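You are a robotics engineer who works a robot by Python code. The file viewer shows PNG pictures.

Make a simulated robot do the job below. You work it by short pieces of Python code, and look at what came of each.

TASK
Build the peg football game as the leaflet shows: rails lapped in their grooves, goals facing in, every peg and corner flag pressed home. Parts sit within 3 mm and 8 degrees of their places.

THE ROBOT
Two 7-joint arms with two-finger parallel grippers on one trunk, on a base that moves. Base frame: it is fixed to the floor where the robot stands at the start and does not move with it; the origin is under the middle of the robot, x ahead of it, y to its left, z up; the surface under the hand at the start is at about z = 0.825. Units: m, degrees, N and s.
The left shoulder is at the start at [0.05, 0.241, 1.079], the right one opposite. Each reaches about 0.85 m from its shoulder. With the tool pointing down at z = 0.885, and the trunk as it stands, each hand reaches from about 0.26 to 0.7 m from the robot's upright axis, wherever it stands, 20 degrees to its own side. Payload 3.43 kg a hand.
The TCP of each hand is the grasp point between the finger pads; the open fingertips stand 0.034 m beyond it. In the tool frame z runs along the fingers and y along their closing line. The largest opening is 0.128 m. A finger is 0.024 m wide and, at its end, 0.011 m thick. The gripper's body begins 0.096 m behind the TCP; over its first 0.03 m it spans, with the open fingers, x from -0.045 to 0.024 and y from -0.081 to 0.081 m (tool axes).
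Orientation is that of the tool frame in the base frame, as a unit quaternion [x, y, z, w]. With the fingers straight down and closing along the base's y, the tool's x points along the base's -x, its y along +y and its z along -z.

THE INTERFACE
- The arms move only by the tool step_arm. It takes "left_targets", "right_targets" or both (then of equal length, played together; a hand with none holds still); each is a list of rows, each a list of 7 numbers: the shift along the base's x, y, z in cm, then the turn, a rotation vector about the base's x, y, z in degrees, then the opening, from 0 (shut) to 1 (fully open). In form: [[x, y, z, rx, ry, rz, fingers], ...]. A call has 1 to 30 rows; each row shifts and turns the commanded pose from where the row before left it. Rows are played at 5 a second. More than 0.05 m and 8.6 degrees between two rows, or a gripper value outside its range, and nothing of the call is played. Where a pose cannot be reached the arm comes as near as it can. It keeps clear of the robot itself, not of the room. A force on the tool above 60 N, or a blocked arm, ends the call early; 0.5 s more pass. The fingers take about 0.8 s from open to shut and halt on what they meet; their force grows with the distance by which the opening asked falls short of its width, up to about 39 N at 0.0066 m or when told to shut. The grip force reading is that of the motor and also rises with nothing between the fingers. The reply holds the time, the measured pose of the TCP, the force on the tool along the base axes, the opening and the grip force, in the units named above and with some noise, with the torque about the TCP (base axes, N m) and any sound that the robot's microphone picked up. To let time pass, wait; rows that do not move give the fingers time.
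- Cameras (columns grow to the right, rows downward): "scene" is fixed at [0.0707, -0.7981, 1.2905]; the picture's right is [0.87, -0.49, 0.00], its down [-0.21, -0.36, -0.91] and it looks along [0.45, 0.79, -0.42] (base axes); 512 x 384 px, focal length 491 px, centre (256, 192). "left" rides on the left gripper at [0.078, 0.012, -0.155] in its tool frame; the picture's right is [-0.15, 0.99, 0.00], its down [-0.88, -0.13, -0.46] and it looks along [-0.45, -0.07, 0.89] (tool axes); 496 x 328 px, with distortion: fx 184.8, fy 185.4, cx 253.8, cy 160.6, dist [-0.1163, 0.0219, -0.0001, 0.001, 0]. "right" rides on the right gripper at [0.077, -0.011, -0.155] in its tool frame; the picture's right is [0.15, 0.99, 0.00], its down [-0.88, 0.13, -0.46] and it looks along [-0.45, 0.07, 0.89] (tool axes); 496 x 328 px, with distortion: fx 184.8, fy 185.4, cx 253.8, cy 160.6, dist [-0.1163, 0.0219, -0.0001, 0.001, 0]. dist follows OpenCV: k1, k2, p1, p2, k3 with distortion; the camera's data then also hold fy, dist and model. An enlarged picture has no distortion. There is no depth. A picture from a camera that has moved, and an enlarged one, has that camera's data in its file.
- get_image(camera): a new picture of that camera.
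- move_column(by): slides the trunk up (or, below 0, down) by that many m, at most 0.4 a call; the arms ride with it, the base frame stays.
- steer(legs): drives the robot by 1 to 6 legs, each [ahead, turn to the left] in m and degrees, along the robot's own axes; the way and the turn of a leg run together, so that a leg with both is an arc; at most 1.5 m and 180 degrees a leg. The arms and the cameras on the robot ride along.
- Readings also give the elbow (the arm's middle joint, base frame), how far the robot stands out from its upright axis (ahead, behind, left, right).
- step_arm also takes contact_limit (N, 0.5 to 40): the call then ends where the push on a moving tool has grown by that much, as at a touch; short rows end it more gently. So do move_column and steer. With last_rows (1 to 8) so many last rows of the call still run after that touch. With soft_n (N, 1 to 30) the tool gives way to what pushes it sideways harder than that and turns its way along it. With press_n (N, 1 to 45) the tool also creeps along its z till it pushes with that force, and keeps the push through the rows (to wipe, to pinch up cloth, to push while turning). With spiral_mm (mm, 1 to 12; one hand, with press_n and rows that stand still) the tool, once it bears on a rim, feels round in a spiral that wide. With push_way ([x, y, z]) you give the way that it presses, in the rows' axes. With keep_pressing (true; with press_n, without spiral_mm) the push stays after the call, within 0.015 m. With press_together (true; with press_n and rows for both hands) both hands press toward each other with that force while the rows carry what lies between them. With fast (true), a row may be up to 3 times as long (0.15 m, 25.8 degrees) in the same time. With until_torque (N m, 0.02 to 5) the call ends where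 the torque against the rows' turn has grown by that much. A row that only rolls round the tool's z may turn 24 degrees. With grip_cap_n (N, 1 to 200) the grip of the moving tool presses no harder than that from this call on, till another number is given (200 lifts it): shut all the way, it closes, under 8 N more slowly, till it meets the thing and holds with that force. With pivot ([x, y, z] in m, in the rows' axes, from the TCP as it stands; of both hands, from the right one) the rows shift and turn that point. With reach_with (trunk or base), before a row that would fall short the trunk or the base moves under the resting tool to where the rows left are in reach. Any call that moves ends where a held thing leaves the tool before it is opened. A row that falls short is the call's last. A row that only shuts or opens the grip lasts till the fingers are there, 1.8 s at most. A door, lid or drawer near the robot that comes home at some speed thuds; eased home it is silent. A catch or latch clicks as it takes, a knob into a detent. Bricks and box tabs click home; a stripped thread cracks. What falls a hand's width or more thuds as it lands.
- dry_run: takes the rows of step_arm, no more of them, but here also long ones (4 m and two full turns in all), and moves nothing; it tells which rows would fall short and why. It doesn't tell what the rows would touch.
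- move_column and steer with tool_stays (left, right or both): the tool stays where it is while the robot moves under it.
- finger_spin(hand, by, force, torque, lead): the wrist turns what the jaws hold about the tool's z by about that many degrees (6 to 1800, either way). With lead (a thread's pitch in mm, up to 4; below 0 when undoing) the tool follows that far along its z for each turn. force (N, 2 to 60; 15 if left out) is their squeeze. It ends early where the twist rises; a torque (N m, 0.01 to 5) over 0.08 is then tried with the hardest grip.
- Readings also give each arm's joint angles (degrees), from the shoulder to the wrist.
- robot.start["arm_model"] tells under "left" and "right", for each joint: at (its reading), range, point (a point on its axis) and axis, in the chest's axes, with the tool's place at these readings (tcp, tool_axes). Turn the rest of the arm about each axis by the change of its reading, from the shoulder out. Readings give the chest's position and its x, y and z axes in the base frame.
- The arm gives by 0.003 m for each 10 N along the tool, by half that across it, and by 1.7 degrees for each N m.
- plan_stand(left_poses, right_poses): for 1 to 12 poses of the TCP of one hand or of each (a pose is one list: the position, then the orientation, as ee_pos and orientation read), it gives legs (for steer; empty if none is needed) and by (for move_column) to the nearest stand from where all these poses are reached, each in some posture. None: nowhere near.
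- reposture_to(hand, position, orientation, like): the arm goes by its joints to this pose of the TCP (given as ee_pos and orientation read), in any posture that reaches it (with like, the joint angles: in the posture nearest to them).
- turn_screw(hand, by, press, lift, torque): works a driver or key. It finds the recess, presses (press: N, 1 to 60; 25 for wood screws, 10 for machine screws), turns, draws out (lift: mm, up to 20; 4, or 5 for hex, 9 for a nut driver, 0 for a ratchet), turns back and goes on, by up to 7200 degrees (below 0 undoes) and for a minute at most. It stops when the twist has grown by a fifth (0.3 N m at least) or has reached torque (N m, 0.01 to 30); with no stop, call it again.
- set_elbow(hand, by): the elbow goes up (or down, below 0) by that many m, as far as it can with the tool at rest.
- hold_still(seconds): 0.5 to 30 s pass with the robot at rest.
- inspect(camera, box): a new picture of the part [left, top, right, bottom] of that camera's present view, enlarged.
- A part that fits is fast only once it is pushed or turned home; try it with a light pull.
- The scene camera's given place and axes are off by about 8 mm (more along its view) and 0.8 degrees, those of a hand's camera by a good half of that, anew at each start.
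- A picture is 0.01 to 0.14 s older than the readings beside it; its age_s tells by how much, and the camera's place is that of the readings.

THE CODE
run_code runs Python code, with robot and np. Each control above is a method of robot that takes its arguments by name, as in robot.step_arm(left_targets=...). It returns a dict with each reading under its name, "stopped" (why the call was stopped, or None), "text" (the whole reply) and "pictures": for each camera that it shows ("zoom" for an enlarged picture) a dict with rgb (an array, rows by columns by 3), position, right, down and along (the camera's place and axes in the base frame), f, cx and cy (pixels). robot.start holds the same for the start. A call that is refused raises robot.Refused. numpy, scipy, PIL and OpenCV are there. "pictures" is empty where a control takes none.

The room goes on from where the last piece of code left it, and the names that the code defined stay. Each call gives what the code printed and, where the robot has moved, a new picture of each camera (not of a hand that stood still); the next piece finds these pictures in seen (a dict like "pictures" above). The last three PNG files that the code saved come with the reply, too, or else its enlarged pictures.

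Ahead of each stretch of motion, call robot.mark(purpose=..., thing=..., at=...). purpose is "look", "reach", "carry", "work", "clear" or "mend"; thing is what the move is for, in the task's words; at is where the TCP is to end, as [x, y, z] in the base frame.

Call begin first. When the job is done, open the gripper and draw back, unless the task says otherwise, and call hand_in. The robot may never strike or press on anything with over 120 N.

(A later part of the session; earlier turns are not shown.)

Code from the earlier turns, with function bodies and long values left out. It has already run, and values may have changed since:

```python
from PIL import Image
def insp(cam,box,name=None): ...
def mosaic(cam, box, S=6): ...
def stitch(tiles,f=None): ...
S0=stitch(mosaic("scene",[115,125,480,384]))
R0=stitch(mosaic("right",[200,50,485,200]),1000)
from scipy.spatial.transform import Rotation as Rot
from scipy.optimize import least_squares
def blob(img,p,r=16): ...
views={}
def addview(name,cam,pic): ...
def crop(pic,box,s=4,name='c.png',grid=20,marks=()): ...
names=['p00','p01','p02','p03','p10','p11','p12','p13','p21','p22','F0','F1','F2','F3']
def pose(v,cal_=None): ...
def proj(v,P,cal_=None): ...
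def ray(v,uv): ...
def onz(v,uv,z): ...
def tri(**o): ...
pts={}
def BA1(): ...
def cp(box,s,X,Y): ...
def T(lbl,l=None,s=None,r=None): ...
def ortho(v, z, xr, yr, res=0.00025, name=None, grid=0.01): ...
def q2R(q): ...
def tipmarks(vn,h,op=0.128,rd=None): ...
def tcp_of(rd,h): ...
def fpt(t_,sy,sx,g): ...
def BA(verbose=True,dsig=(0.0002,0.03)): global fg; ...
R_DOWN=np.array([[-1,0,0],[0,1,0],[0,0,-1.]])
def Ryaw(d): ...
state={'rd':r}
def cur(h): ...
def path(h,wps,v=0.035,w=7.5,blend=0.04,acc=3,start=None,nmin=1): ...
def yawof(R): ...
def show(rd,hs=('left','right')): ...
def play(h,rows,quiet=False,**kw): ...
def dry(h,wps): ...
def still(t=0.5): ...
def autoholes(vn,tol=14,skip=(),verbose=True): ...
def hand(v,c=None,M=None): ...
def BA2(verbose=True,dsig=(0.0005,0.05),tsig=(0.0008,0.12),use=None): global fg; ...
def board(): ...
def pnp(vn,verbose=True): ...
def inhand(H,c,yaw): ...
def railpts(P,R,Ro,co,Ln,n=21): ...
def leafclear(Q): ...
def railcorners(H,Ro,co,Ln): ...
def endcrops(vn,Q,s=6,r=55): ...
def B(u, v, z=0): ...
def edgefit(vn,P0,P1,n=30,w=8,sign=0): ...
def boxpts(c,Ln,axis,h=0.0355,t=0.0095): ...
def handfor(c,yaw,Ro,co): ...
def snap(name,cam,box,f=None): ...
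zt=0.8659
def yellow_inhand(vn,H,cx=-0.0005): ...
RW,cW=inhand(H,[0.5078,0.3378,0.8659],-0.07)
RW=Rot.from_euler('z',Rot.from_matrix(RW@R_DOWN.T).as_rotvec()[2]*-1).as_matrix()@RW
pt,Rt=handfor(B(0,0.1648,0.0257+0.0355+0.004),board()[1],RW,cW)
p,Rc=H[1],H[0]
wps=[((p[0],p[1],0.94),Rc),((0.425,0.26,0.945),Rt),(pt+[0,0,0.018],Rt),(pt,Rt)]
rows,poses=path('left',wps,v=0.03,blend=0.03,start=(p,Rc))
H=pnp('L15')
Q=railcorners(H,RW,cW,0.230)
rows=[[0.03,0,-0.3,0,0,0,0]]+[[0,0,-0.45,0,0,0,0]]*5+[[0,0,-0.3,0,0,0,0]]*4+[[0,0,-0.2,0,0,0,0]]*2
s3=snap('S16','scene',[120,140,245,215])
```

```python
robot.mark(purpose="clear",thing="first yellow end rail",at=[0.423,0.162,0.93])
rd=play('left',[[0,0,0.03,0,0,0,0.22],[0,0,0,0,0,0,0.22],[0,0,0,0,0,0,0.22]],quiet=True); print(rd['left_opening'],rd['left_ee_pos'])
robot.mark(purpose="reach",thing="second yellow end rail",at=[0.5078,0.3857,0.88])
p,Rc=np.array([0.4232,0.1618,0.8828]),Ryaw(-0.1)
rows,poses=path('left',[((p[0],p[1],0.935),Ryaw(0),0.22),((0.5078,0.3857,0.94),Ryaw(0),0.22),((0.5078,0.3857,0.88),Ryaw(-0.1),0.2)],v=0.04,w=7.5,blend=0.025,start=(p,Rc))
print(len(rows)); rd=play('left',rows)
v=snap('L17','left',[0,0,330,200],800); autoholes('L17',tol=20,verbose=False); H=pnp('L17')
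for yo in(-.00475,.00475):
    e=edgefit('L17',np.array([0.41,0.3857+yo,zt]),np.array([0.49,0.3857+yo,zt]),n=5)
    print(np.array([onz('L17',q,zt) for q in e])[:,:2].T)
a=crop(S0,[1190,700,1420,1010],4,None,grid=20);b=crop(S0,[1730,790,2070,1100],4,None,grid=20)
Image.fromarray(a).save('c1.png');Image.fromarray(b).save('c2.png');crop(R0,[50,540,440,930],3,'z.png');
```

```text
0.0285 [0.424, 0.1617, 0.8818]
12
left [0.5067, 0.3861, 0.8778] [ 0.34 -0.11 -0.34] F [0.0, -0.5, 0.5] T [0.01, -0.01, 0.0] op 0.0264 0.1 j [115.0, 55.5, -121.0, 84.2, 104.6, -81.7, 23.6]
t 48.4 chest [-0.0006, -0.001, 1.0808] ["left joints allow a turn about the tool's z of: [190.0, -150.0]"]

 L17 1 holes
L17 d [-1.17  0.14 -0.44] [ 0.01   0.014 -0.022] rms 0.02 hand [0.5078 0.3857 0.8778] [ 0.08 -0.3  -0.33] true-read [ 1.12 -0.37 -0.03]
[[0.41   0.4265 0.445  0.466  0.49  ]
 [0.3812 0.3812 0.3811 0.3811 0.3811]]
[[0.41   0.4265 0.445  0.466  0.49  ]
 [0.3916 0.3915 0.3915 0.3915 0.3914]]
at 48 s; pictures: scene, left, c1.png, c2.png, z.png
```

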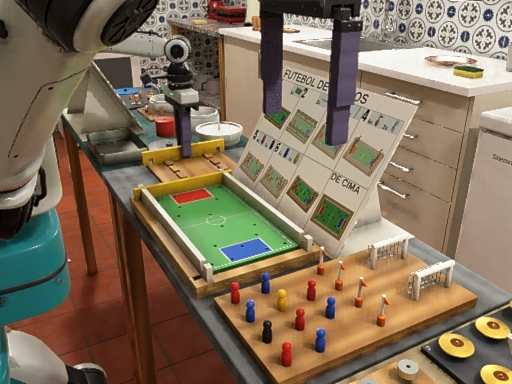

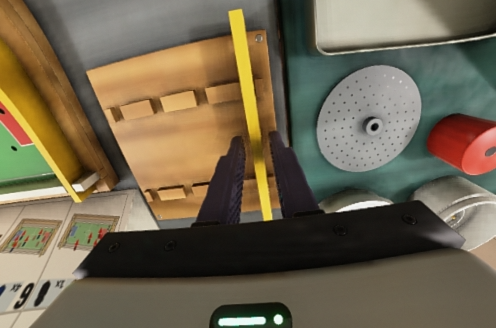

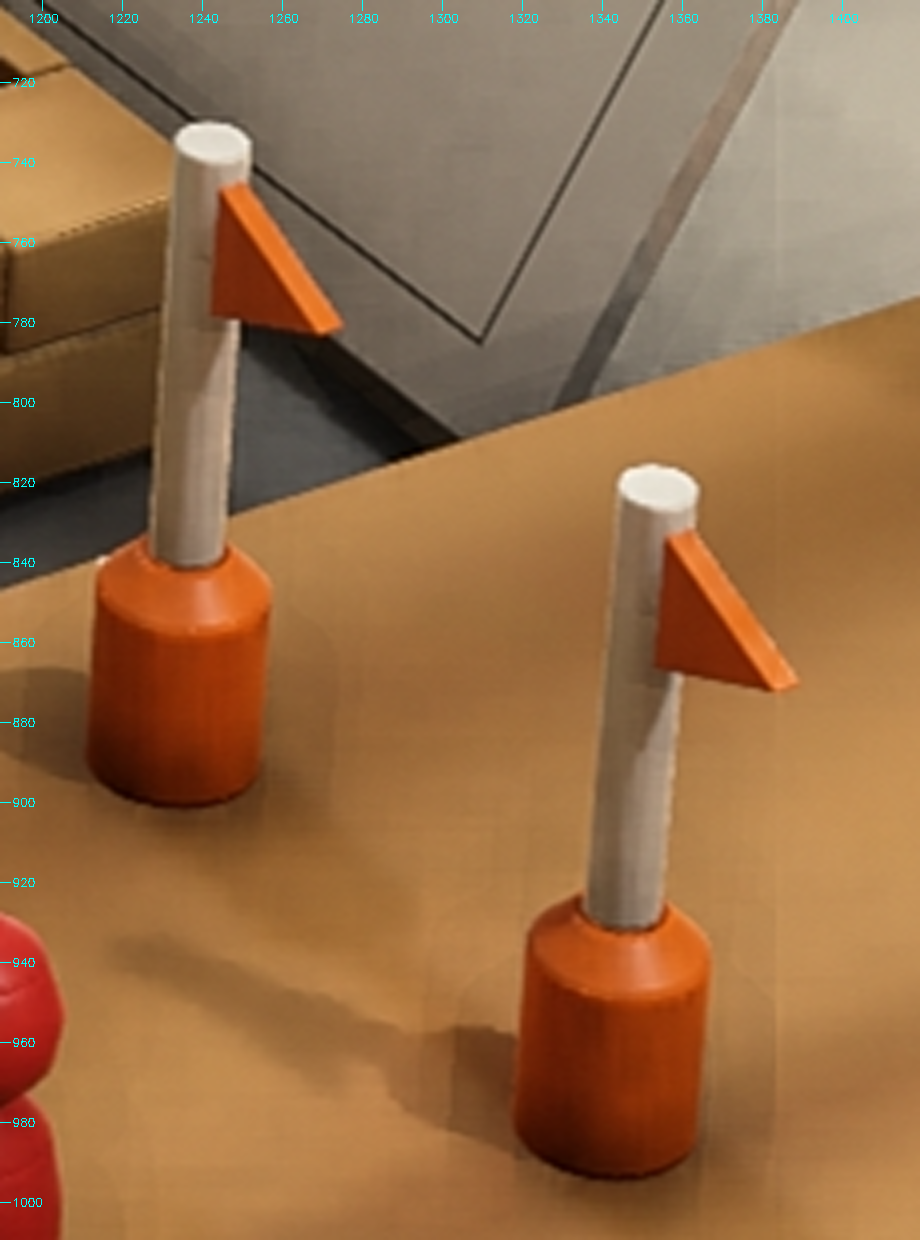

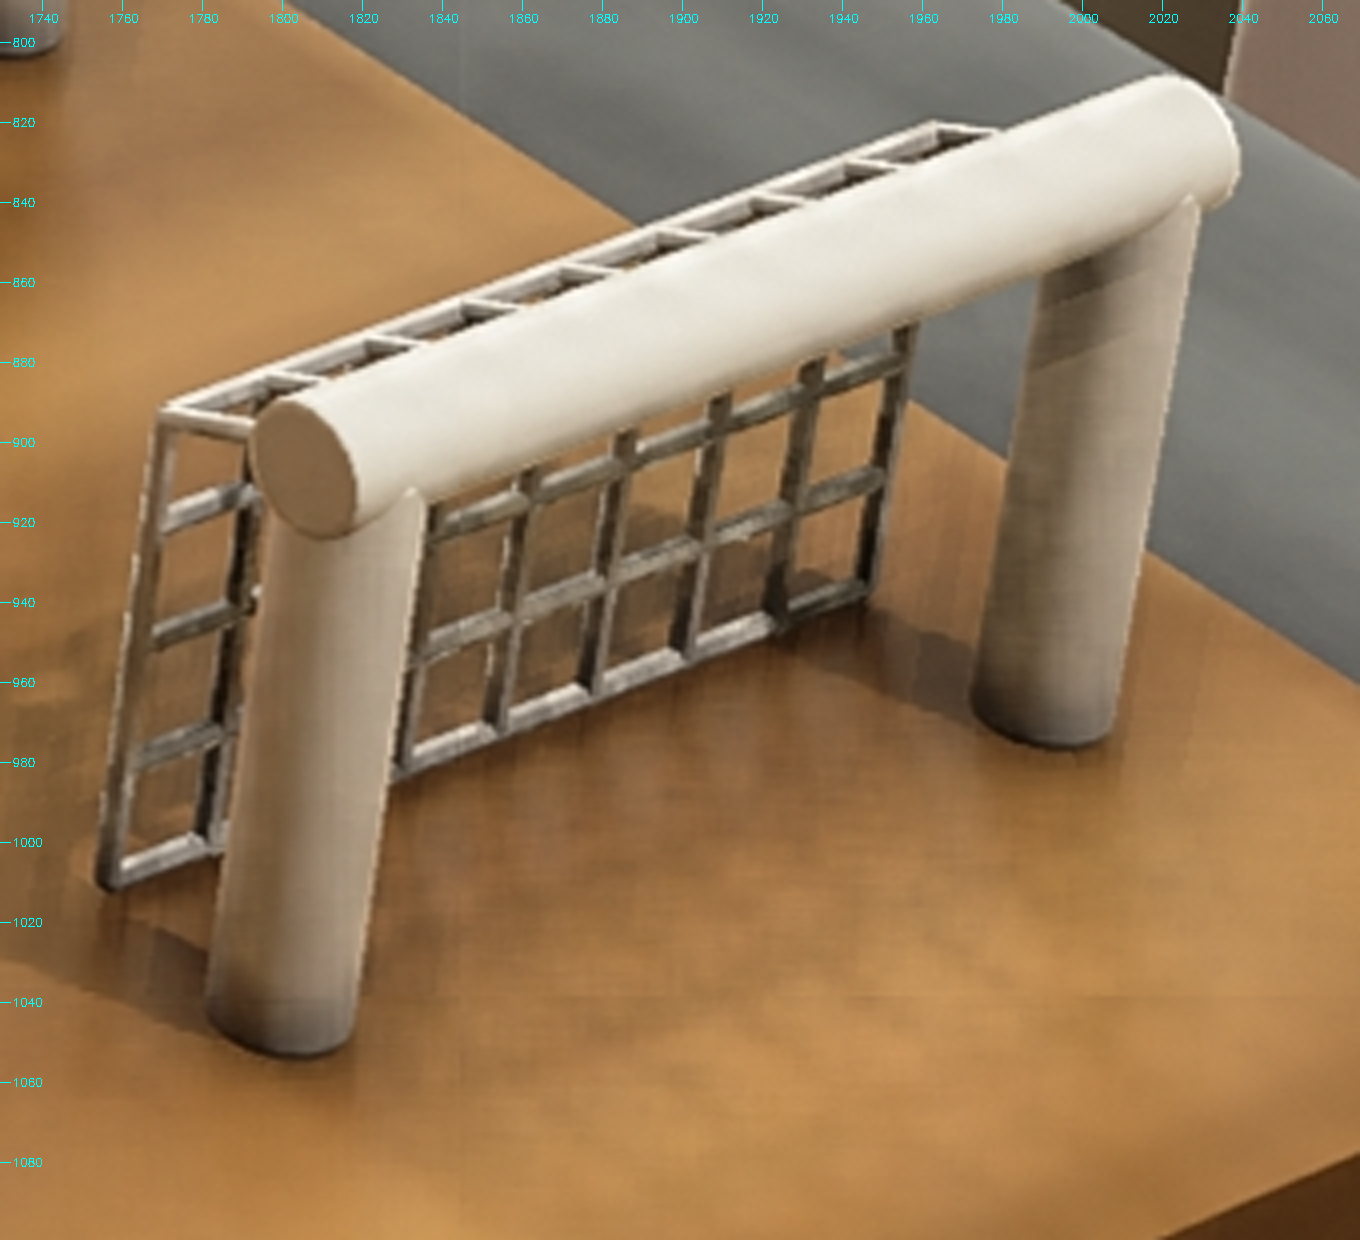

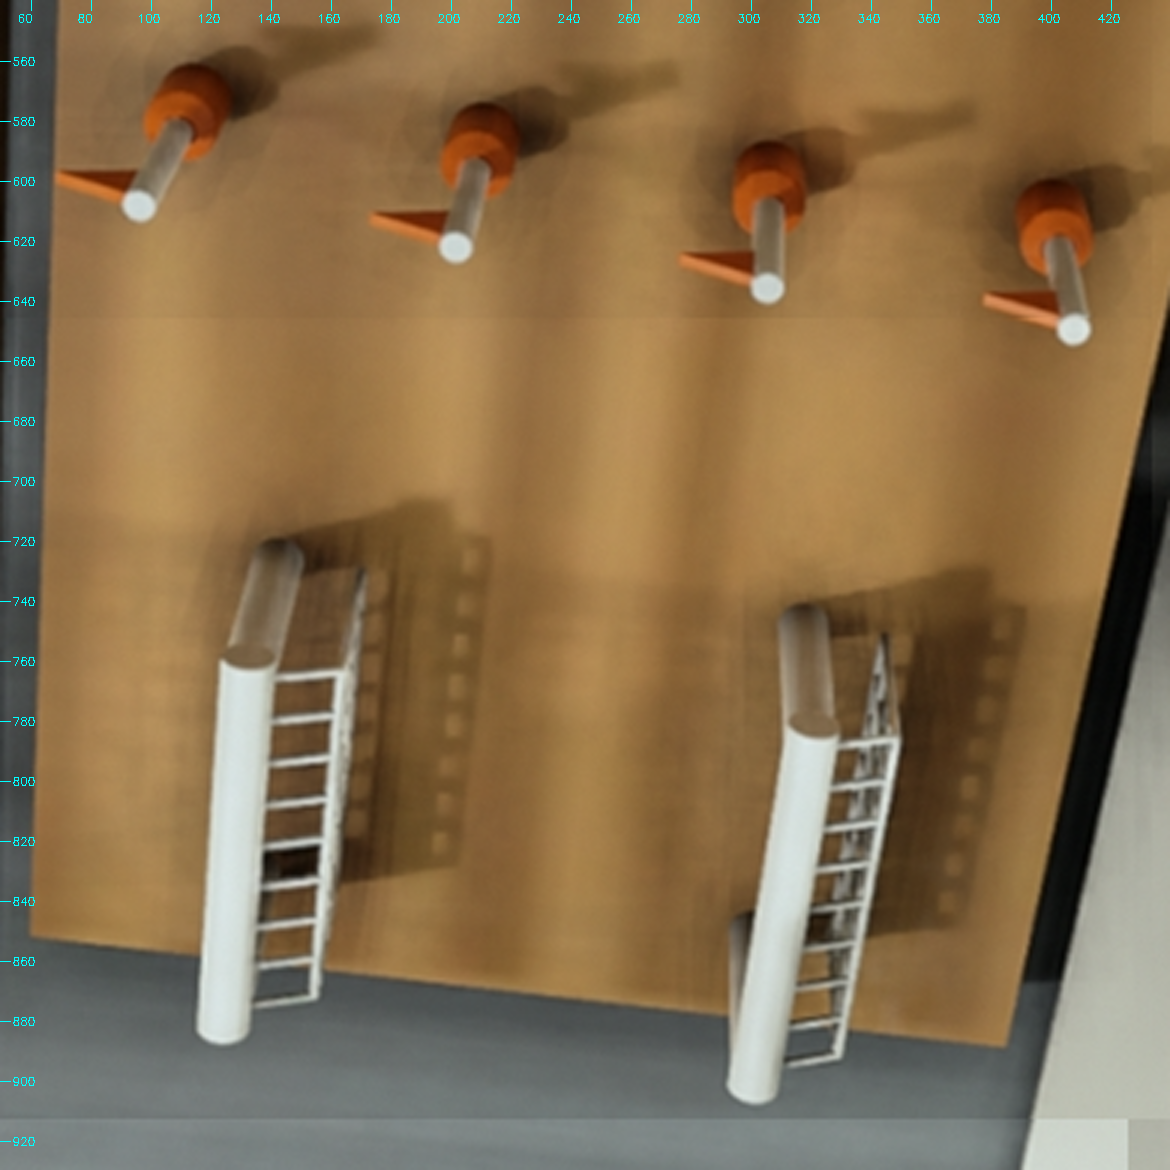

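```python
rd=play('left',[[0,0.04,0.15,0,0.1,0.1,0.12],[0,0,0,0,0,0,0.0]],quiet=True); rd=play('left',[[0,0,0,0,0,0,0.0]])
v=snap('L18','left',[0,0,300,160],800); autoholes('L18',tol=20,verbose=False); H=pnp('L18')
RW,cW=inhand(H,[0.5078,0.3860,0.8659],-0.07); print(cW); E,end=yellow_inhand('L18',H,cW[0])
# tray things
print('tray corner',tri(S0=(594,1041),R0=(529,226),L0=(500,323)), tri(S0=(2178,1031),R0=(60,852)))
print('goal1 near end centre',tri(S0=(1805.5,906.5),R0=(133,758.5)))
print('net top near',tri(S0=(1770,891),R0=(164,764)),'net top far',tri(S0=(1963,821),R0=(155,872)))
print('F0 tip',tri(S0=(1272.5,782),R0=(378,639.5)),'F1 tip',tri(S0=(1386,871.5),R0=(277,626.5)))
for k in names[10:]: print(k,pts[k])
def onaxis(vn,uv,xy):
    p,d=ray(vn,uv); t=((np.array(xy)-p[:2])@d[:2])/(d[:2]@d[:2]); return p+d*t,t
for lbl,uv in (('pole foot',(1345.5,926)),('base shoulder',(1344,937)),('base foot',(1341,981))): print(lbl,onaxis('S0',uv,pts['F1'][:2]))
P,t=onaxis('S0',(1341,981),pts['F1'][:2]); dep=(P-pose(views['S0'])[1])@pose(views['S0'])[0][:,2]
print('base dia',46.5*dep/2945.5,'pole dia',19.5*dep/2945.5)
crop(S0,[950,1070,1300,1470],3,'z.png');
```

```text
left [0.5078, 0.3855, 0.8801] [ 0.34 -0.23 -0.23] F [0.3, -0.22, 0.09] T [0.03, -0.02, -0.02] op 0.0094 39.1 j [115.2, 55.5, -120.9, 84.1, 104.7, -81.9, 23.6]
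t 49.6 chest [-0.0006, -0.001, 1.0808] ["left joints allow a turn about the tool's z of: [190.0, -150.0]"]

 L18 1 holes
L18 d [-0.62 -0.4   0.57] [-0.016  0.006 -0.013] rms 0.01 hand [0.5075 0.3865 0.8812] [ 0.19 -0.26 -0.23] true-read [-0.32  1.03  1.11]
[-0.0003 -0.0006  0.0153]
edges [-5.3409 -5.3277 -5.3028 -5.3111 -5.2976 -5.2675 -5.2234 -5.1845] [5.3992 5.4614 5.13   5.4633 5.4856 5.4941 5.5058 5.5448] end [115.1891 115.1657 115.2044 115.177 ]
tray corner (array([ 0.3176, -0.2243,  0.8395]), [array([-0.6, -0.5]), array([-0.6,  0.4]), array([ 0.2, -0.3])]) (array([ 0.6718, -0.414 ,  0.8395]), [array([ 0.3, -0.2]), array([ 0.1, -0.1])])
goal1 near end centre (array([ 0.5783, -0.371 ,  0.882 ]), [array([-0.5,  0.2]), array([-0.1,  0.2])])
net top near (array([ 0.5827, -0.3559,  0.8763]), [array([ 0.2, -0.1]), array([ 0. , -0.1])]) net top far (array([ 0.6508, -0.356 ,  0.8759]), [array([-0.1,  0.1]), array([-0. ,  0.1])])
F0 tip (array([ 0.498 , -0.2611,  0.8818]), [array([-0.5,  0.1]), array([-0.2,  0.3])]) F1 tip (array([ 0.4981, -0.3088,  0.8816]), [array([-0.3,  0.1]), array([-0.1,  0.1])])
F0 [ 0.4979 -0.2475  0.8886]
F1 [ 0.4977 -0.2955  0.8888]
F2 [ 0.4976 -0.3433  0.889 ]
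F3 [ 0.4978 -0.391   0.8886]
pole foot (array([ 0.4978, -0.2956,  0.8574]), np.float64(0.7806222912894136))
base shoulder (array([ 0.4977, -0.2955,  0.854 ]), np.float64(0.7825428218519423))
base foot (array([ 0.4979, -0.2956,  0.8403]), np.float64(0.7903380642200543))
base dia 0.012078854641760454 pole dia 0.005065326140093093
at 50 s; pictures: scene, left, z.png
```

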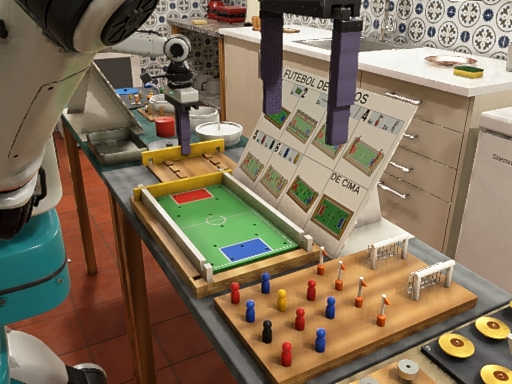

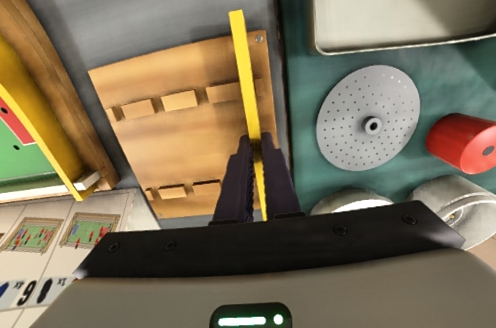

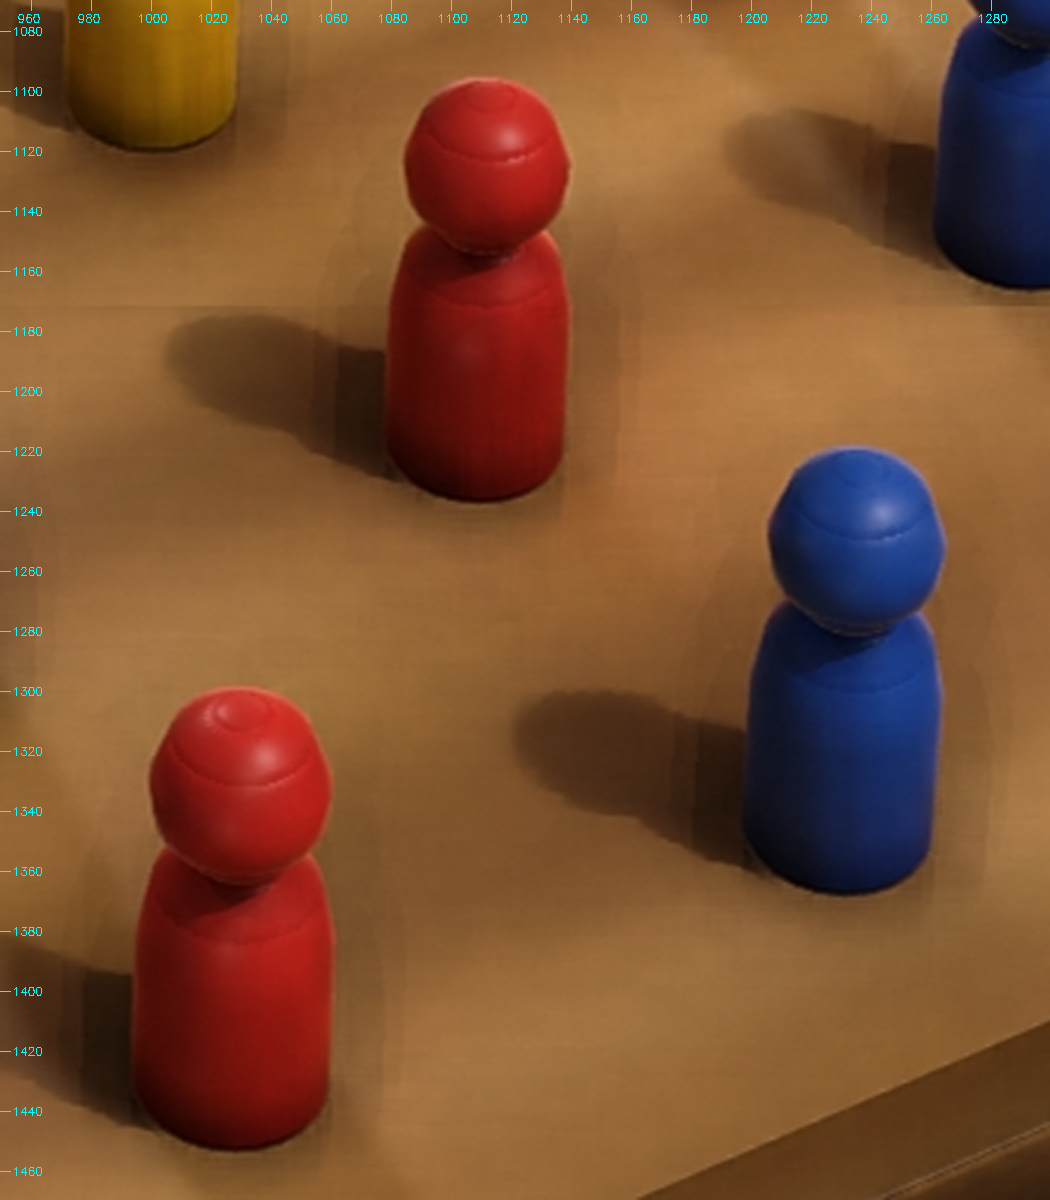

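```python
RW=Rot.from_euler('z',Rot.from_matrix(RW@R_DOWN.T).as_rotvec()[2]*-1).as_matrix()@RW; cW[1]=0; cW[0]=0.0003
pt,Rt=handfor(B(0,-0.1648,0.0257+0.0355+0.004),board()[1],RW,cW); print(pt,yawof(Rt))
p,Rc=H[1],H[0]
wps=[((p[0],p[1],0.95),Rc),((0.425,0.28,0.955),Rt),(pt+[0,0,0.025],Rt),(pt,Rt)]
rowsL,poses=path('left',wps,v=0.04,blend=0.035,start=(p,Rc))
print(len(rowsL),min(leafclear(railpts(P,R,RW,cW,0.231)) for P,R in poses))
rowsR,_=path('right',[((0.4978,-0.391,1.03),Ryaw(-90),0.2)],w=7)
def padrows(a,b):
    n=max(len(a),len(b)); f=lambda r:r+[[0,0,0,0,0,0,r[-1][6]]]*(n-len(r)); return f(a),f(b)
rowsL,rowsR=padrows(rowsL+[[0]*7],rowsR); print(len(rowsL))
print(robot.dry_run(left_targets=rowsL+[[0,0,-4,0,0,0,0]],right_targets=rowsR+[[0,0,0,0,0,0,0.2]])['text'])
dry('right',[((0.4978,-0.391,1.03),Ryaw(-90)),((0.4978,-0.391,0.90),Ryaw(-90)),((0.4944,-0.2,0.96),Ryaw(-90)),((0.4944,0.138,0.96),Ryaw(-90)),((0.4944,0.138,0.90),Ryaw(-90)),((0.3506,0.138,0.96),Ryaw(-90)),((0.3506,0.138,0.90),Ryaw(-90)),((0.6167,-0.371,0.96),Ryaw(-90)),((0.6167,-0.371,0.90),Ryaw(-90)),((0.5,-0.3,0.96),Ryaw(-180)),((0.4223,-0.1437,0.96),Ryaw(-270)),((0.4223,-0.1437,0.90),Ryaw(-270))])
```

```text
[ 0.4224 -0.1677  0.9247] [ 0.1895 -0.2593 -0.0697]
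20 0.03947249467846433
21
left hand would fall short: row 18 (row 18: the arm would meet the robot's body; short by 0.018 m and 0.0 degrees; no clear posture reaches the last pose from here; it does with the tool turned by [-15.0, 0.0, 0.0] degrees about the base axes; with reach_with the robot looks for a place from which the rows are in reach)
right hand would fall short: row 4, 5, 6, 7, 8, 9, 10 (row 4: joint 1, 2 at its end (1 is at the shoulder); short by 0.303 m and 0.0 degrees; another posture of the arm reaches the last pose; with reach_with the robot looks for a place from which the rows are in reach)
at 50 s; pictures: scene
```

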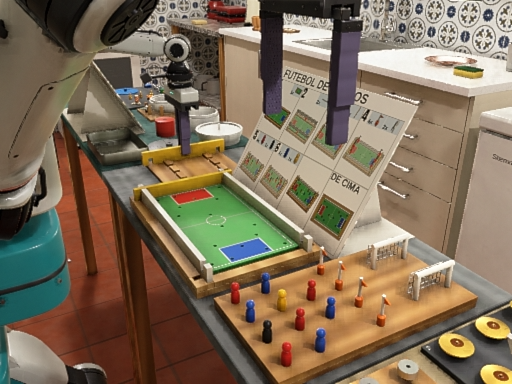

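```python
AM=robot.start['arm_model']
def FK(h,q,chest=(0,0,1.0798),allp=False):
    m=AM[h]; R=np.eye(3); t=np.zeros(3); P=[]
    for i in range(7):
        a=np.array(m['axis'][i]);a/=np.linalg.norm(a); p=np.array(m['point'][i]); P.append(R@p+t+chest)
        Ri=Rot.from_rotvec(a*np.radians(q[i]-m['at'][i])).as_matrix()
        t=t+R@(p-Ri@p); R=R@Ri
    pos=R@np.array(m['tcp'])+t+chest; Rt=R@np.array(m['tool_axes']).T
    return (pos,Rt,np.array(P)) if allp else (pos,Rt)
print(FK('left',rd['left_joint angles'])[0],rd['left_ee_pos'])
def IK(h,pos,R,q0,wq=0.002):
    rg=np.array(AM[h]['range']); q0=np.clip(np.array(q0,float),rg[:,0]+.1,rg[:,1]-.1)
    def res(q):
        p,Rt=FK(h,q); return np.r_[(p-pos)*100,Rot.from_matrix(Rt@R.T).as_rotvec(degrees=True)*.3,(q-q0)*wq]
    s=least_squares(res,q0,bounds=(rg[:,0],rg[:,1])); return s.x,np.linalg.norm(s.fun[:6])
for q0 in ([112,42,-107,88,106,-88,43],[112,42,-107,88,-74,88,-137]):
    print('branch',q0)
    for P,y in [((0.498,-0.391,1.03),-90),((0.498,-0.391,0.9),-90),((0.342,-0.391,0.88),-90),((0.617,-0.371,0.9),-90),((0.617,-0.267,0.9),-90),((0.35,-0.144,0.9),-90),((0.4223,-0.144,0.9),90),((0.4944,0.138,0.9),-90),((0.35,0.138,0.9),-90),((0.4223,0.138,0.9),-90)]:
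        q1=np.array(q0,float)
        best=min((IK('right',np.array(P),Ryaw(y),np.r_[q1[:6],j7]) for j7 in(-120,0,120)),key=lambda a:a[1]); print(P,y,np.round(best[0]),round(best[1],2),np.round(FK('right',best[0],allp=True)[2][3],2))
for P in [(0.55,-0.168,0.925),(0.55,-0.168,0.885),(0.4224,-0.12,0.885),(0.4224,-0.14,0.885),(0.33,-0.168,0.885)]:
    print(P,end=' '); dry('left',[((0.43,0.2,0.95),Ryaw(0)),(P,Ryaw(0))])
print(robot.plan_stand(left_poses=[[0.4224,-0.168,0.885,0,1,0,0]])['text'])
q,e=IK('left',np.array([0.4224,-0.168,0.885]),Ryaw(0),[115,0,-112,70,115,-78,70]); print(q,e,FK('left',q,allp=True)[2])
```

```text
[0.5077 0.3856 0.8791] [0.5078, 0.3855, 0.8801]
branch [112, 42, -107, 88, 106, -88, 43]
(0.498, -0.391, 1.03) -90 [ 123.   53. -107.   75.  106. -105.  111.] 0.0 [ 0.22 -0.48  1.18]
(0.498, -0.391, 0.9) -90 [ 112.   59. -111.   85.  101.  -89.  114.] 0.0 [ 0.22 -0.5   1.14]
(0.342, -0.391, 0.88) -90 [ 114.   86. -107.  122.   95.  -95.  126.] 0.0 [ 0.09 -0.55  1.09]
(0.617, -0.371, 0.9) -90 [ 104.   32. -115.   42.  111.  -88.   97.] 0.0 [ 0.32 -0.39  1.14]
(0.617, -0.267, 0.9) -90 [ 106.   25. -116.   50.  114.  -85.  111.] 0.0 [ 0.33 -0.35  1.15]
(0.35, -0.144, 0.9) -90 [ 116.   41. -107.  124.  107.  -80.  169.] 0.0 [ 0.27 -0.43  1.18]
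(0.4223, -0.144, 0.9) 90 [ 109.   38. -103.  109.  104.  -84.  -22.] 0.0 [ 0.29 -0.41  1.16]
(0.4944, 0.138, 0.9) -90 [ 107.  -22. -112.   40.  122.  -85.  148.] 0.0 [ 0.32 -0.11  1.15]
(0.35, 0.138, 0.9) -90 [ 125.  -16. -113.   82.  131.  -67.  172.] 0.0 [ 0.3  -0.14  1.24]
(0.4223, 0.138, 0.9) -90 [ 108.  -14. -103.   66.  113.  -82.  166.] 0.0 [ 0.33 -0.15  1.17]
branch [112, 42, -107, 88, -74, 88, -137]
(0.498, -0.391, 1.03) -90 [ 126.   53. -111.   75.  -72.  103.  -69.] 0.0 [ 0.22 -0.48  1.19]
(0.498, -0.391, 0.9) -90 [ 114.   58. -114.   85.  -77.   88.  -66.] 0.0 [ 0.22 -0.5   1.14]
(0.342, -0.391, 0.88) -90 [ 113.   86. -107.  122.  -85.   95.  -54.] 0.0 [ 0.09 -0.55  1.09]
(0.617, -0.371, 0.9) -90 [ 103.   32. -111.   42.  -72.   89.  -83.] 0.0 [ 0.32 -0.39  1.13]
(0.617, -0.267, 0.9) -90 [ 104.   26. -111.   50.  -71.   87.  -69.] 0.0 [ 0.33 -0.36  1.14]
(0.35, -0.144, 0.9) -90 [ 112.   42. -102.  124.  -75.   83.  -10.] 0.0 [ 0.28 -0.43  1.17]
(0.4223, -0.144, 0.9) 90 [ 113.   37. -108.  109.  -73.   81.  158.] 0.0 [ 0.29 -0.41  1.18]
(0.4944, 0.138, 0.9) -90 [ 105.  -22. -107.   40.  -64.   87.  -31.] 0.0 [ 0.32 -0.11  1.15]
(0.35, 0.138, 0.9) -90 [108. -11. -97.  82. -71.  83.   1.] 0.0 [ 0.34 -0.16  1.17]
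(0.4223, 0.138, 0.9) -90 [105. -13. -98.  66. -72.  85. -13.] 0.0 [ 0.34 -0.15  1.15]
(0.55, -0.168, 0.925) left hand would fall short: row 2 (row 2: the arm would meet the robot's body; short by 0.077 m and 0.0 degrees; no clear posture reaches the last pose from here; it does with the base 0.2 m ahead and 0.0 to the left and the trunk moved by 0.15; it does with the tool turned by [-21.0, -21.0, 0.0] degrees about the base axes; with reach_with the robot looks for a place from which the rows are in reach)
(0.55, -0.168, 0.885) left hand would fall short: row 2 (row 2: the arm would meet the robot's body; short by 0.074 m and 0.0 degrees; no clear posture reaches the last pose from here; it does with the base 0.2 m ahead and 0.0 to the left; it does with the tool turned by [-21.0, -21.0, 0.0] degrees about the base axes; with reach_with the robot looks for a place from which the rows are in reach)
(0.4224, -0.12, 0.885) every row is in reach
(0.4224, -0.14, 0.885) every row is in reach
(0.33, -0.168, 0.885) every row is in reach
legs: [[0.0, -45.0], [0.1061, 0.0], [0.0, 45.0]]
by: 0.0
[ 108.9989  -21.3441 -108.3511   57.1883  119.011   -79.6033   72.928 ] 0.0007426452671051609 [[ 0.05    0.1768  1.0798]
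 [ 0.05    0.2412  1.0798]
 [ 0.1319  0.2074  1.108 ]
 [ 0.3185  0.1106  1.1656]
 [ 0.3634  0.0238  1.1578]
 [ 0.4224 -0.168   1.121 ]
 [ 0.4224 -0.168   1.066 ]]
at 50 s; pictures: scene
```

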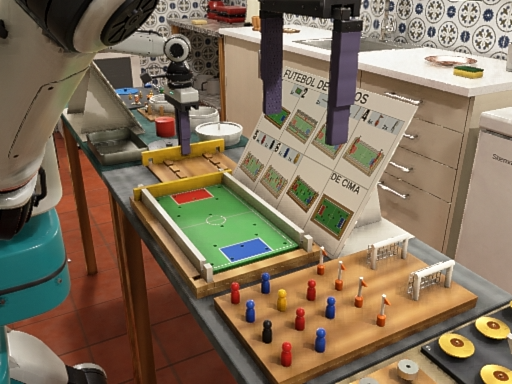

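```python
qL=[115,0,-112,70,115,-78,70]; qR=[110,10,-108,80,-70,85,-20]
print('limit',np.round(IK('left',np.array([0.4224,-0.15,0.885]),Ryaw(0),qL)[0],1))
for d in(0.04,0.06,0.08,0.1):
    o=np.array([d,0,0])
    print(d,np.round(IK('left',np.array([0.4224,-0.168,0.885])-o,Ryaw(0),qL)[0]),np.round(IK('right',np.array([0.4944,0.138,0.9])-o,Ryaw(-90),qR)[0]),np.round(IK('right',np.array([0.35,0.138,0.9])-o,Ryaw(-90),qR)[0]),np.round(IK('right',np.array([0.4223,-0.144,0.9])-o,Ryaw(90),[113,37,-108,109,-73,81,158])[0]))
for P in [(0.4224-.06,-0.168,0.885),(0.4224-.08,-0.168,0.885),(0.4944-.06,-0.138,0.9),(0.4944-.08,-0.138,0.9),(0.35-.08,-0.138,0.9),(0.3647-.08,-0.049,0.88),(0.35-.08,0.144,0.9),(0.342-.08,0.2477,0.878),(0.342-.08,0.391,0.878)]:
    print(P,end=' '); dry('left',[((0.43,0.2,0.95),Ryaw(0)),(P,Ryaw(0))])
print('wheel',onz('L0',(900,122),0.07),onz('R0',(950,118),0.07))
sc=addview('Sraw','scene',robot.get_image(camera='scene')['pictures']['scene'])
for uv in [(135,300),(145,375),(92,272)]:
    p,d=ray('Sraw',uv); print(uv,p+d*(0.33-p[0])/d[0],onz('Sraw',uv,0))
z=insp('scene',[0,150,260,384],'z.png')
q0=np.array(rd['right_joint angles'])
for tgt in [(0.4978-.07,-0.391,1.03),(0.4978-.07,-0.391,0.97)]:
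    q1,_=IK('right',np.array(tgt),Ryaw(-90),[126,53,-111,75,-72,103,-69]); print(np.round(q1))
    for s in np.linspace(0,1,9):
        P,R,J=FK('right',q0+(q1-q0)*s,allp=True); print(np.round(P,2),np.round(R[:,2],2),'elbow',np.round(J[3],2))
```

```text
limit [ 109.9  -17.5 -108.5   62.8  118.7  -78.3   74.1]
0.04 [ 112.  -20. -107.   68.  119.  -77.   81.] [ 106.  -16. -103.   56.  -67.   85.  -21.] [113. -12. -99.  89. -66.  77.   7.] [ 115.   39. -108.  118.  -73.   80.  164.]
0.06 [ 113.  -19. -107.   72.  119.  -75.   84.] [ 107.  -15. -103.   62.  -67.   83.  -16.] [114. -13. -99.  92. -66.  76.  10.] [ 116.   41. -107.  122.  -73.   80.  167.]
0.08 [ 115.  -19. -106.   76.  120.  -74.   88.] [ 108.  -14. -102.   68.  -67.   82.  -12.] [115. -13. -98.  95. -66.  75.  13.] [ 117.   41. -107.  126.  -73.   80.  170.]
0.1 [ 116.  -19. -105.   80.  120.  -73.   91.] [ 109.  -13. -102.   73.  -67.   81.   -8.] [116. -14. -97.  98. -66.  74.  17.] [ 122.   41. -111.  130.  -71.   76.  172.]
(0.3624, -0.168, 0.885) every row is in reach
(0.3424, -0.168, 0.885) every row is in reach
(0.4344, -0.138, 0.9) every row is in reach
(0.4144, -0.138, 0.9) every row is in reach
(0.26999999999999996, -0.138, 0.9) every row is in reach
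(0.2847, -0.049, 0.88) every row is in reach
(0.26999999999999996, 0.144, 0.9) every row is in reach
(0.262, 0.2477, 0.878) left hand would fall short: row 2 (row 2: joint 4 at its end (1 is at the shoulder); short by 0.013 m and 0.0 degrees; the last pose is in reach with the trunk moved by -0.05 m; with reach_with the robot looks for a place from which the rows are in reach)
(0.262, 0.391, 0.878) every row is in reach
wheel [ 0.1373 -0.2387  0.07  ] [0.1505 0.3516 0.07  ]
(135, 300) [0.33   0.3789 0.4324] [0.4552 0.9639 0.    ]
(145, 375) [0.33   0.3695 0.1572] [0.3645 0.5295 0.    ]
(92, 272) [0.33   1.1913 0.0489] [0.3398 1.2691 0.    ]
[ 131.   64. -110.   94.  -71.  106.  -61.]
[ 0.4  -0.31  1.15] [-0.  0. -1.] elbow [ 0.15 -0.44  1.3 ]
[ 0.37 -0.42  1.16] [ 0.09  0.04 -1.  ] elbow [ 0.07 -0.48  1.28]
[ 0.33 -0.49  1.13] [ 0.15  0.14 -0.98] elbow [ 0.02 -0.51  1.23]
[ 0.31 -0.52  1.08] [ 0.17  0.27 -0.95] elbow [ 0.01 -0.53  1.17]
[ 0.32 -0.51  1.03] [ 0.15  0.39 -0.91] elbow [ 0.02 -0.55  1.12]
[ 0.36 -0.47  1.  ] [ 0.08  0.44 -0.89] elbow [ 0.06 -0.55  1.09]
[ 0.39 -0.43  0.99] [ 0.01  0.39 -0.92] elbow [ 0.11 -0.55  1.09]
[ 0.41 -0.4   1.  ] [-0.02  0.24 -0.97] elbow [ 0.15 -0.53  1.12]
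[ 0.43 -0.39  1.03] [-0.  0. -1.] elbow [ 0.17 -0.51  1.17]
[ 127.   68. -113.   99.  -75.   99.  -60.]
[ 0.4  -0.31  1.15] [-0.  0. -1.] elbow [ 0.15 -0.44  1.3 ]
[ 0.37 -0.42  1.16] [ 0.09  0.02 -1.  ] elbow [ 0.08 -0.48  1.28]
[ 0.33 -0.49  1.13] [ 0.14  0.11 -0.98] elbow [ 0.03 -0.51  1.24]
[ 0.32 -0.52  1.07] [ 0.16  0.22 -0.96] elbow [ 0.01 -0.53  1.18]
[ 0.33 -0.51  1.01] [ 0.14  0.33 -0.93] elbow [ 0.02 -0.55  1.13]
[ 0.35 -0.48  0.97] [ 0.08  0.38 -0.92] elbow [ 0.05 -0.55  1.09]
[ 0.39 -0.43  0.95] [ 0.02  0.35 -0.94] elbow [ 0.09 -0.55  1.09]
[ 0.41 -0.4   0.95] [-0.02  0.22 -0.98] elbow [ 0.14 -0.54  1.11]
[ 0.43 -0.39  0.97] [-0.  0. -1.] elbow [ 0.16 -0.52  1.15]
at 50 s; pictures: scene, z.png
```

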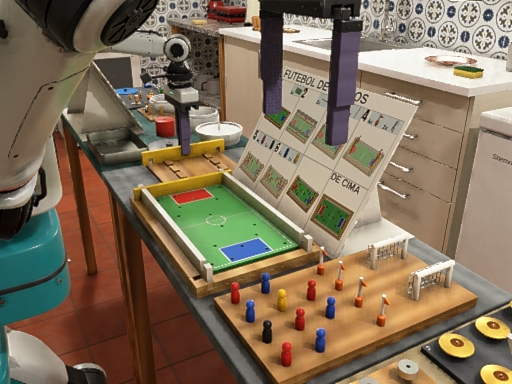

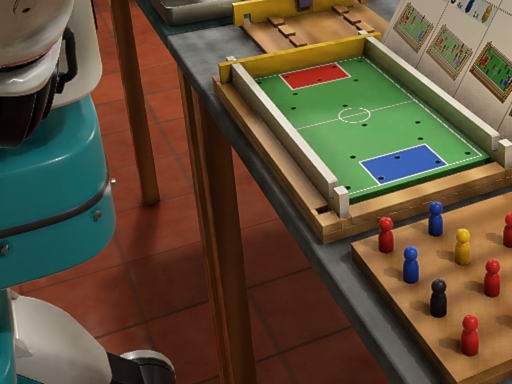

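```python
for d in (0.03,0.04,0.05,0.06):
    for P in [(0.4224-d,-0.168,0.925),(0.4224-d,-0.168,0.88),(0.4944-d,-0.138,0.96),(0.4944-d,-0.138,0.9),(0.342-d,0.2477,0.878)]:
        print(d,np.round(P,3),end=' '); 
        p,Rc=cur('left'); rows=[[float(q) for q in np.r_[(np.array([0.43,0.2,0.95])-p)*100,0,0,0,0]],[float(q) for q in np.r_[(np.array(P)-[0.43,0.2,0.95])*100,0,0,0,0]]]
        print(robot.dry_run(left_targets=rows)['text'][:150])
```

```text
0.03 [ 0.392 -0.168  0.925] left hand would fall short: row 2 (row 2: the arm would meet the robot's body; short by 0.019 m and 0.0 degrees; no clear posture reaches the last pos
0.03 [ 0.392 -0.168  0.88 ] every row is in reach
0.03 [ 0.464 -0.138  0.96 ] left hand would fall short: row 2 (row 2: the arm would meet the robot's body; short by 0.012 m and 0.0 degrees; the last pose is in reach with the tr
0.03 [ 0.464 -0.138  0.9  ] every row is in reach
0.03 [0.312 0.248 0.878] every row is in reach
0.04 [ 0.382 -0.168  0.925] left hand would fall short: row 2 (row 2: the arm would meet the robot's body; short by 0.019 m and 0.0 degrees; the last pose is in reach with the tr
0.04 [ 0.382 -0.168  0.88 ] every row is in reach
0.04 [ 0.454 -0.138  0.96 ] every row is in reach
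0.04 [ 0.454 -0.138  0.9  ] every row is in reach
0.04 [0.302 0.248 0.878] every row is in reach
0.05 [ 0.372 -0.168  0.925] every row is in reach
0.05 [ 0.372 -0.168  0.88 ] every row is in reach
0.05 [ 0.444 -0.138  0.96 ] every row is in reach
0.05 [ 0.444 -0.138  0.9  ] every row is in reach
0.05 [0.292 0.248 0.878] every row is in reach
0.06 [ 0.362 -0.168  0.925] every row is in reach
0.06 [ 0.362 -0.168  0.88 ] every row is in reach
0.06 [ 0.434 -0.138  0.96 ] every row is in reach
0.06 [ 0.434 -0.138  0.9  ] every row is in reach
0.06 [0.282 0.248 0.878] every row is in reach
at 50 s; pictures: scene
```

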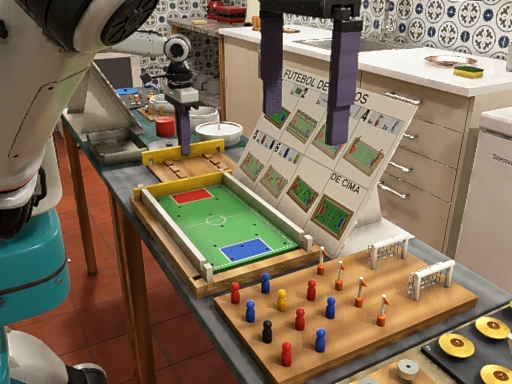

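```python
robot.mark(purpose="carry",thing="second yellow end rail",at=[0.4224,-0.1677,0.885])
p,Rc=H[1],H[0]
rowsL,poses=path('left',[((p[0],p[1],0.95),Rc),((0.365,0.27,0.955),Rt)],v=0.04,blend=0.035,start=(p,Rc))
rd=play('left',rowsL)
rd=robot.steer(legs=[[0.06,0]]); state['rd']=rd; show(rd); print(rd['robot x, y, heading'],rd['chest axes'],rd['stands out'])
v=snap('L19','left',[0,0,330,200],800); autoholes('L19',tol=40,verbose=True); H=pnp('L19')
```

```text
left [0.3656, 0.2704, 0.9551] [ 0.11 -0.46  0.34] F [0.5, -0.1, -0.3] T [0.05, 0.03, 0.02] op 0.0094 39.2 j [133.0, 61.4, -117.5, 121.4, 111.9, -89.8, 55.3]
t 51.8 chest [0.0003, -0.0003, 1.079] ["left joints allow a turn about the tool's z of: [230.0, -120.0]"]
left [0.4254, 0.2702, 0.9545] [ 0.11 -0.46  0.34] F [0.3, 0.5, -0.8] T [-0.02, -0.04, -0.02] op 0.0094 38.9 j [133.0, 61.5, -117.5, 121.3, 111.9, -89.7, 55.3]
right [0.4637, -0.3135, 1.1536] [0.11 0.   0.  ] F [0.6, -0.3, -0.9] T [0.01, 0.03, -0.02] op 0.1279 0.1 j [-20.9, 137.3, 46.3, 84.9, -46.2, 105.7, -150.7]
t 53.0 chest [0.0609, -0.0001, 1.0789] []
[0.0626, -0.0006, -0.1] [[1.0, 0.0, -0.0003], [0.0, 1.0, 0.0], [0.0003, 0.0, 1.0]] [0.451, 0.28, 0.574, 0.514]
fRn [ 1.6 -0.6] [1. 1.] True | fBf [ 1.2 -1. ] [0.97 0.99] True | fRf [ 1.2 -0.9] [1. 1.] True | gBn [ 1.1 -1.1] [0.95 1.  ] True | gBf [ 1.1 -0.8] [0.96 0.98] True | gRn [ 1.2 -0.5] [1.02 1.03] True | gRf [ 1.  -0.8] [1.01 1.02] True | kB [ 1.2 -0.7] [0.94 0.98] True | kR [ 1.3 -0.9] [0.98 0.99] True | dBn [ 1.6 -1. ] [0.98 0.99] True | dBf [ 1.3 -0.9] [0.98 0.99] True | dRn [ 1.5 -0.7] [0.99 0.99] True | dRf [ 1.2 -0.9] [0.98 0.99] True | cB [ 1.3 -0.8] [0.98 0.99] True | cR [ 1.4 -0.8] [1.   0.99] True | wB [ 1.8 -0.6] [0.98 0.99] True | wR [ 1.2 -1. ] [0.98 0.99] True | 
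 L19 17 holes
L19 d [-0.09 -0.45  0.44] [ 0.028 -0.023  0.023] rms 0.11 hand [0.4255 0.2704 0.954 ] [ 0.11 -0.37  0.26] true-read [ 0.09  0.24 -0.46]
at 53 s; pictures: scene, right, left, z.png
```

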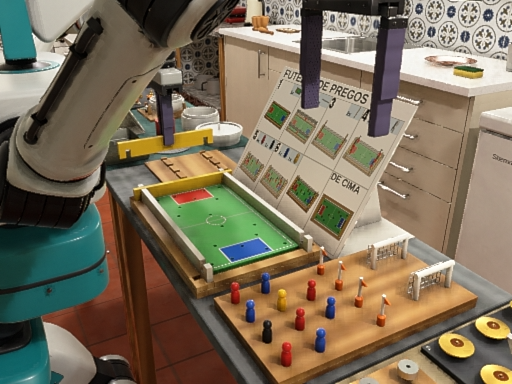

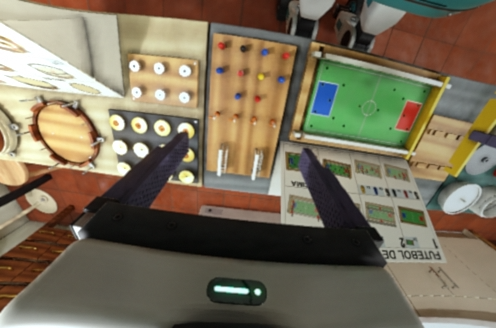

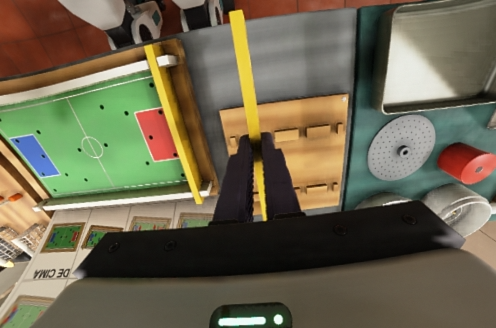

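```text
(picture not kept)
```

```python
v=snap('R19','right',[200,25,460,185],1000); autoholes('R19',tol=20,verbose=False); pnp('R19')
CH=np.array([0.06,0,0])
q1,_=IK('right',np.array([0.4978,-0.391,1.02])-CH,Ryaw(-90),[122,56,-111,88,-73,100,-65]); print(q1)
robot.mark(purpose="reach",thing="first corner flag",at=[0.4978,-0.391,1.02])
rd=robot.reposture_to(hand='right',position=[0.4978,-0.391,1.02],orientation=[float(a) for a in Rot.from_matrix(Ryaw(-90)).as_quat()],like=[float(a) for a in q1]); state['rd']=rd; show(rd)
```

```text
R19 18 holes
R19 d [-2.81 -0.46  0.61] [ 0.039 -0.004  0.103] rms 0.15 hand [ 0.4639 -0.3133  1.1539] [ 0.09  0.07 -0.02] true-read [0.2  0.19 0.34]
[ 128.6388   63.5964 -108.9985   92.3148  -72.6062  105.2443  -61.7729]
left [0.4257, 0.2701, 0.9546] [ 0.11 -0.46  0.34] F [-0.4, -0.4, 0.0] T [0.02, -0.02, 0.02] op 0.0094 39.2 j [133.3, 61.3, -117.6, 121.2, 112.2, -89.9, 55.2]
right [0.4986, -0.39, 1.0194] [  0.    -0.32 -90.  ] F [0.6, -0.6, 0.0] T [-0.04, -0.02, 0.01] op 0.1279 0.0 j [125.2, 63.8, -104.0, 92.0, -74.0, 107.3, -61.3]
t 58.4 chest [0.0607, -0.0002, 1.0765] []
at 58 s; pictures: scene, right, z.png
```

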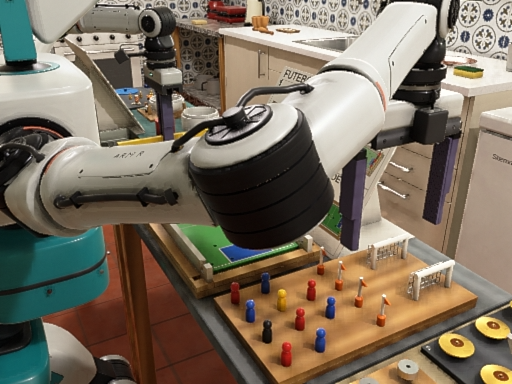

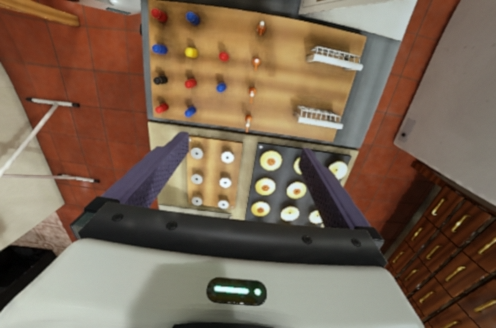

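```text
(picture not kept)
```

```python
robot.mark(purpose="carry",thing="second yellow end rail",at=[0.4224,-0.1677,0.885])
p,Rc=H[1],H[0]
rowsL,poses=path('left',[(pt+[0,0,0.018],Rt),(pt,Rt)],v=0.04,blend=0.03,start=(p,Rc))
t=robot.dry_run(left_targets=rowsL+[[0,0,-4,0,0,0,0]])['text']; print(t)
if 'every row' in t:
    rd=play('left',rowsL+[[0]*7])
    v=snap('L20','left',[190,0,496,200],800); autoholes('L20',tol=20,verbose=False); H=pnp('L20')
    E,end=yellow_inhand('L20',H,cW[0])
    Q=railcorners(H,RW,cW,0.230); print(Q[[1,3]].mean(0),Q[[5,7]].mean(0),B(-0.115,-0.1648),B(0.115,-0.1648))
    crop(v['pic'],[0,0,1300,1100],1,'z.png',grid=100,marks=proj('L20',Q));
```

```text
every row is in reach
left [0.4229, -0.1672, 0.9251] [ 0.   -0.34 -0.11] F [-0.5, 0.2, -1.1] T [0.0, 0.02, -0.01] op 0.0094 39.2 j [104.9, -16.9, -90.1, 71.1, 104.7, -90.4, 87.9]
t 62.4 chest [0.0606, 0.0, 1.0784] ["left joints allow a turn about the tool's z of: [260.0, -30.0]"]

 L20 14 holes
L20 d [-0.65 -0.67 -0.63] [-0.039  0.037 -0.021] rms 0.17 hand [ 0.4215 -0.167   0.925 ] [-0.05 -0.27 -0.18] true-read [-1.4   0.18 -0.12]
edges [-5.1366 -5.1345 -5.1053 -5.1172 -5.1652 -5.0061 -5.0068 -4.6894] [5.5256 5.5219 5.2654 5.556  5.5614 5.5428 5.4995 5.5166] end [115.214  115.2155 115.2158 115.1576]
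[ 0.3063 -0.1668  0.8741] [ 0.5363 -0.1676  0.8742] [ 0.3071 -0.1675  0.8441] [ 0.5371 -0.1678  0.8441]
at 62 s; pictures: scene, left, z.png
```

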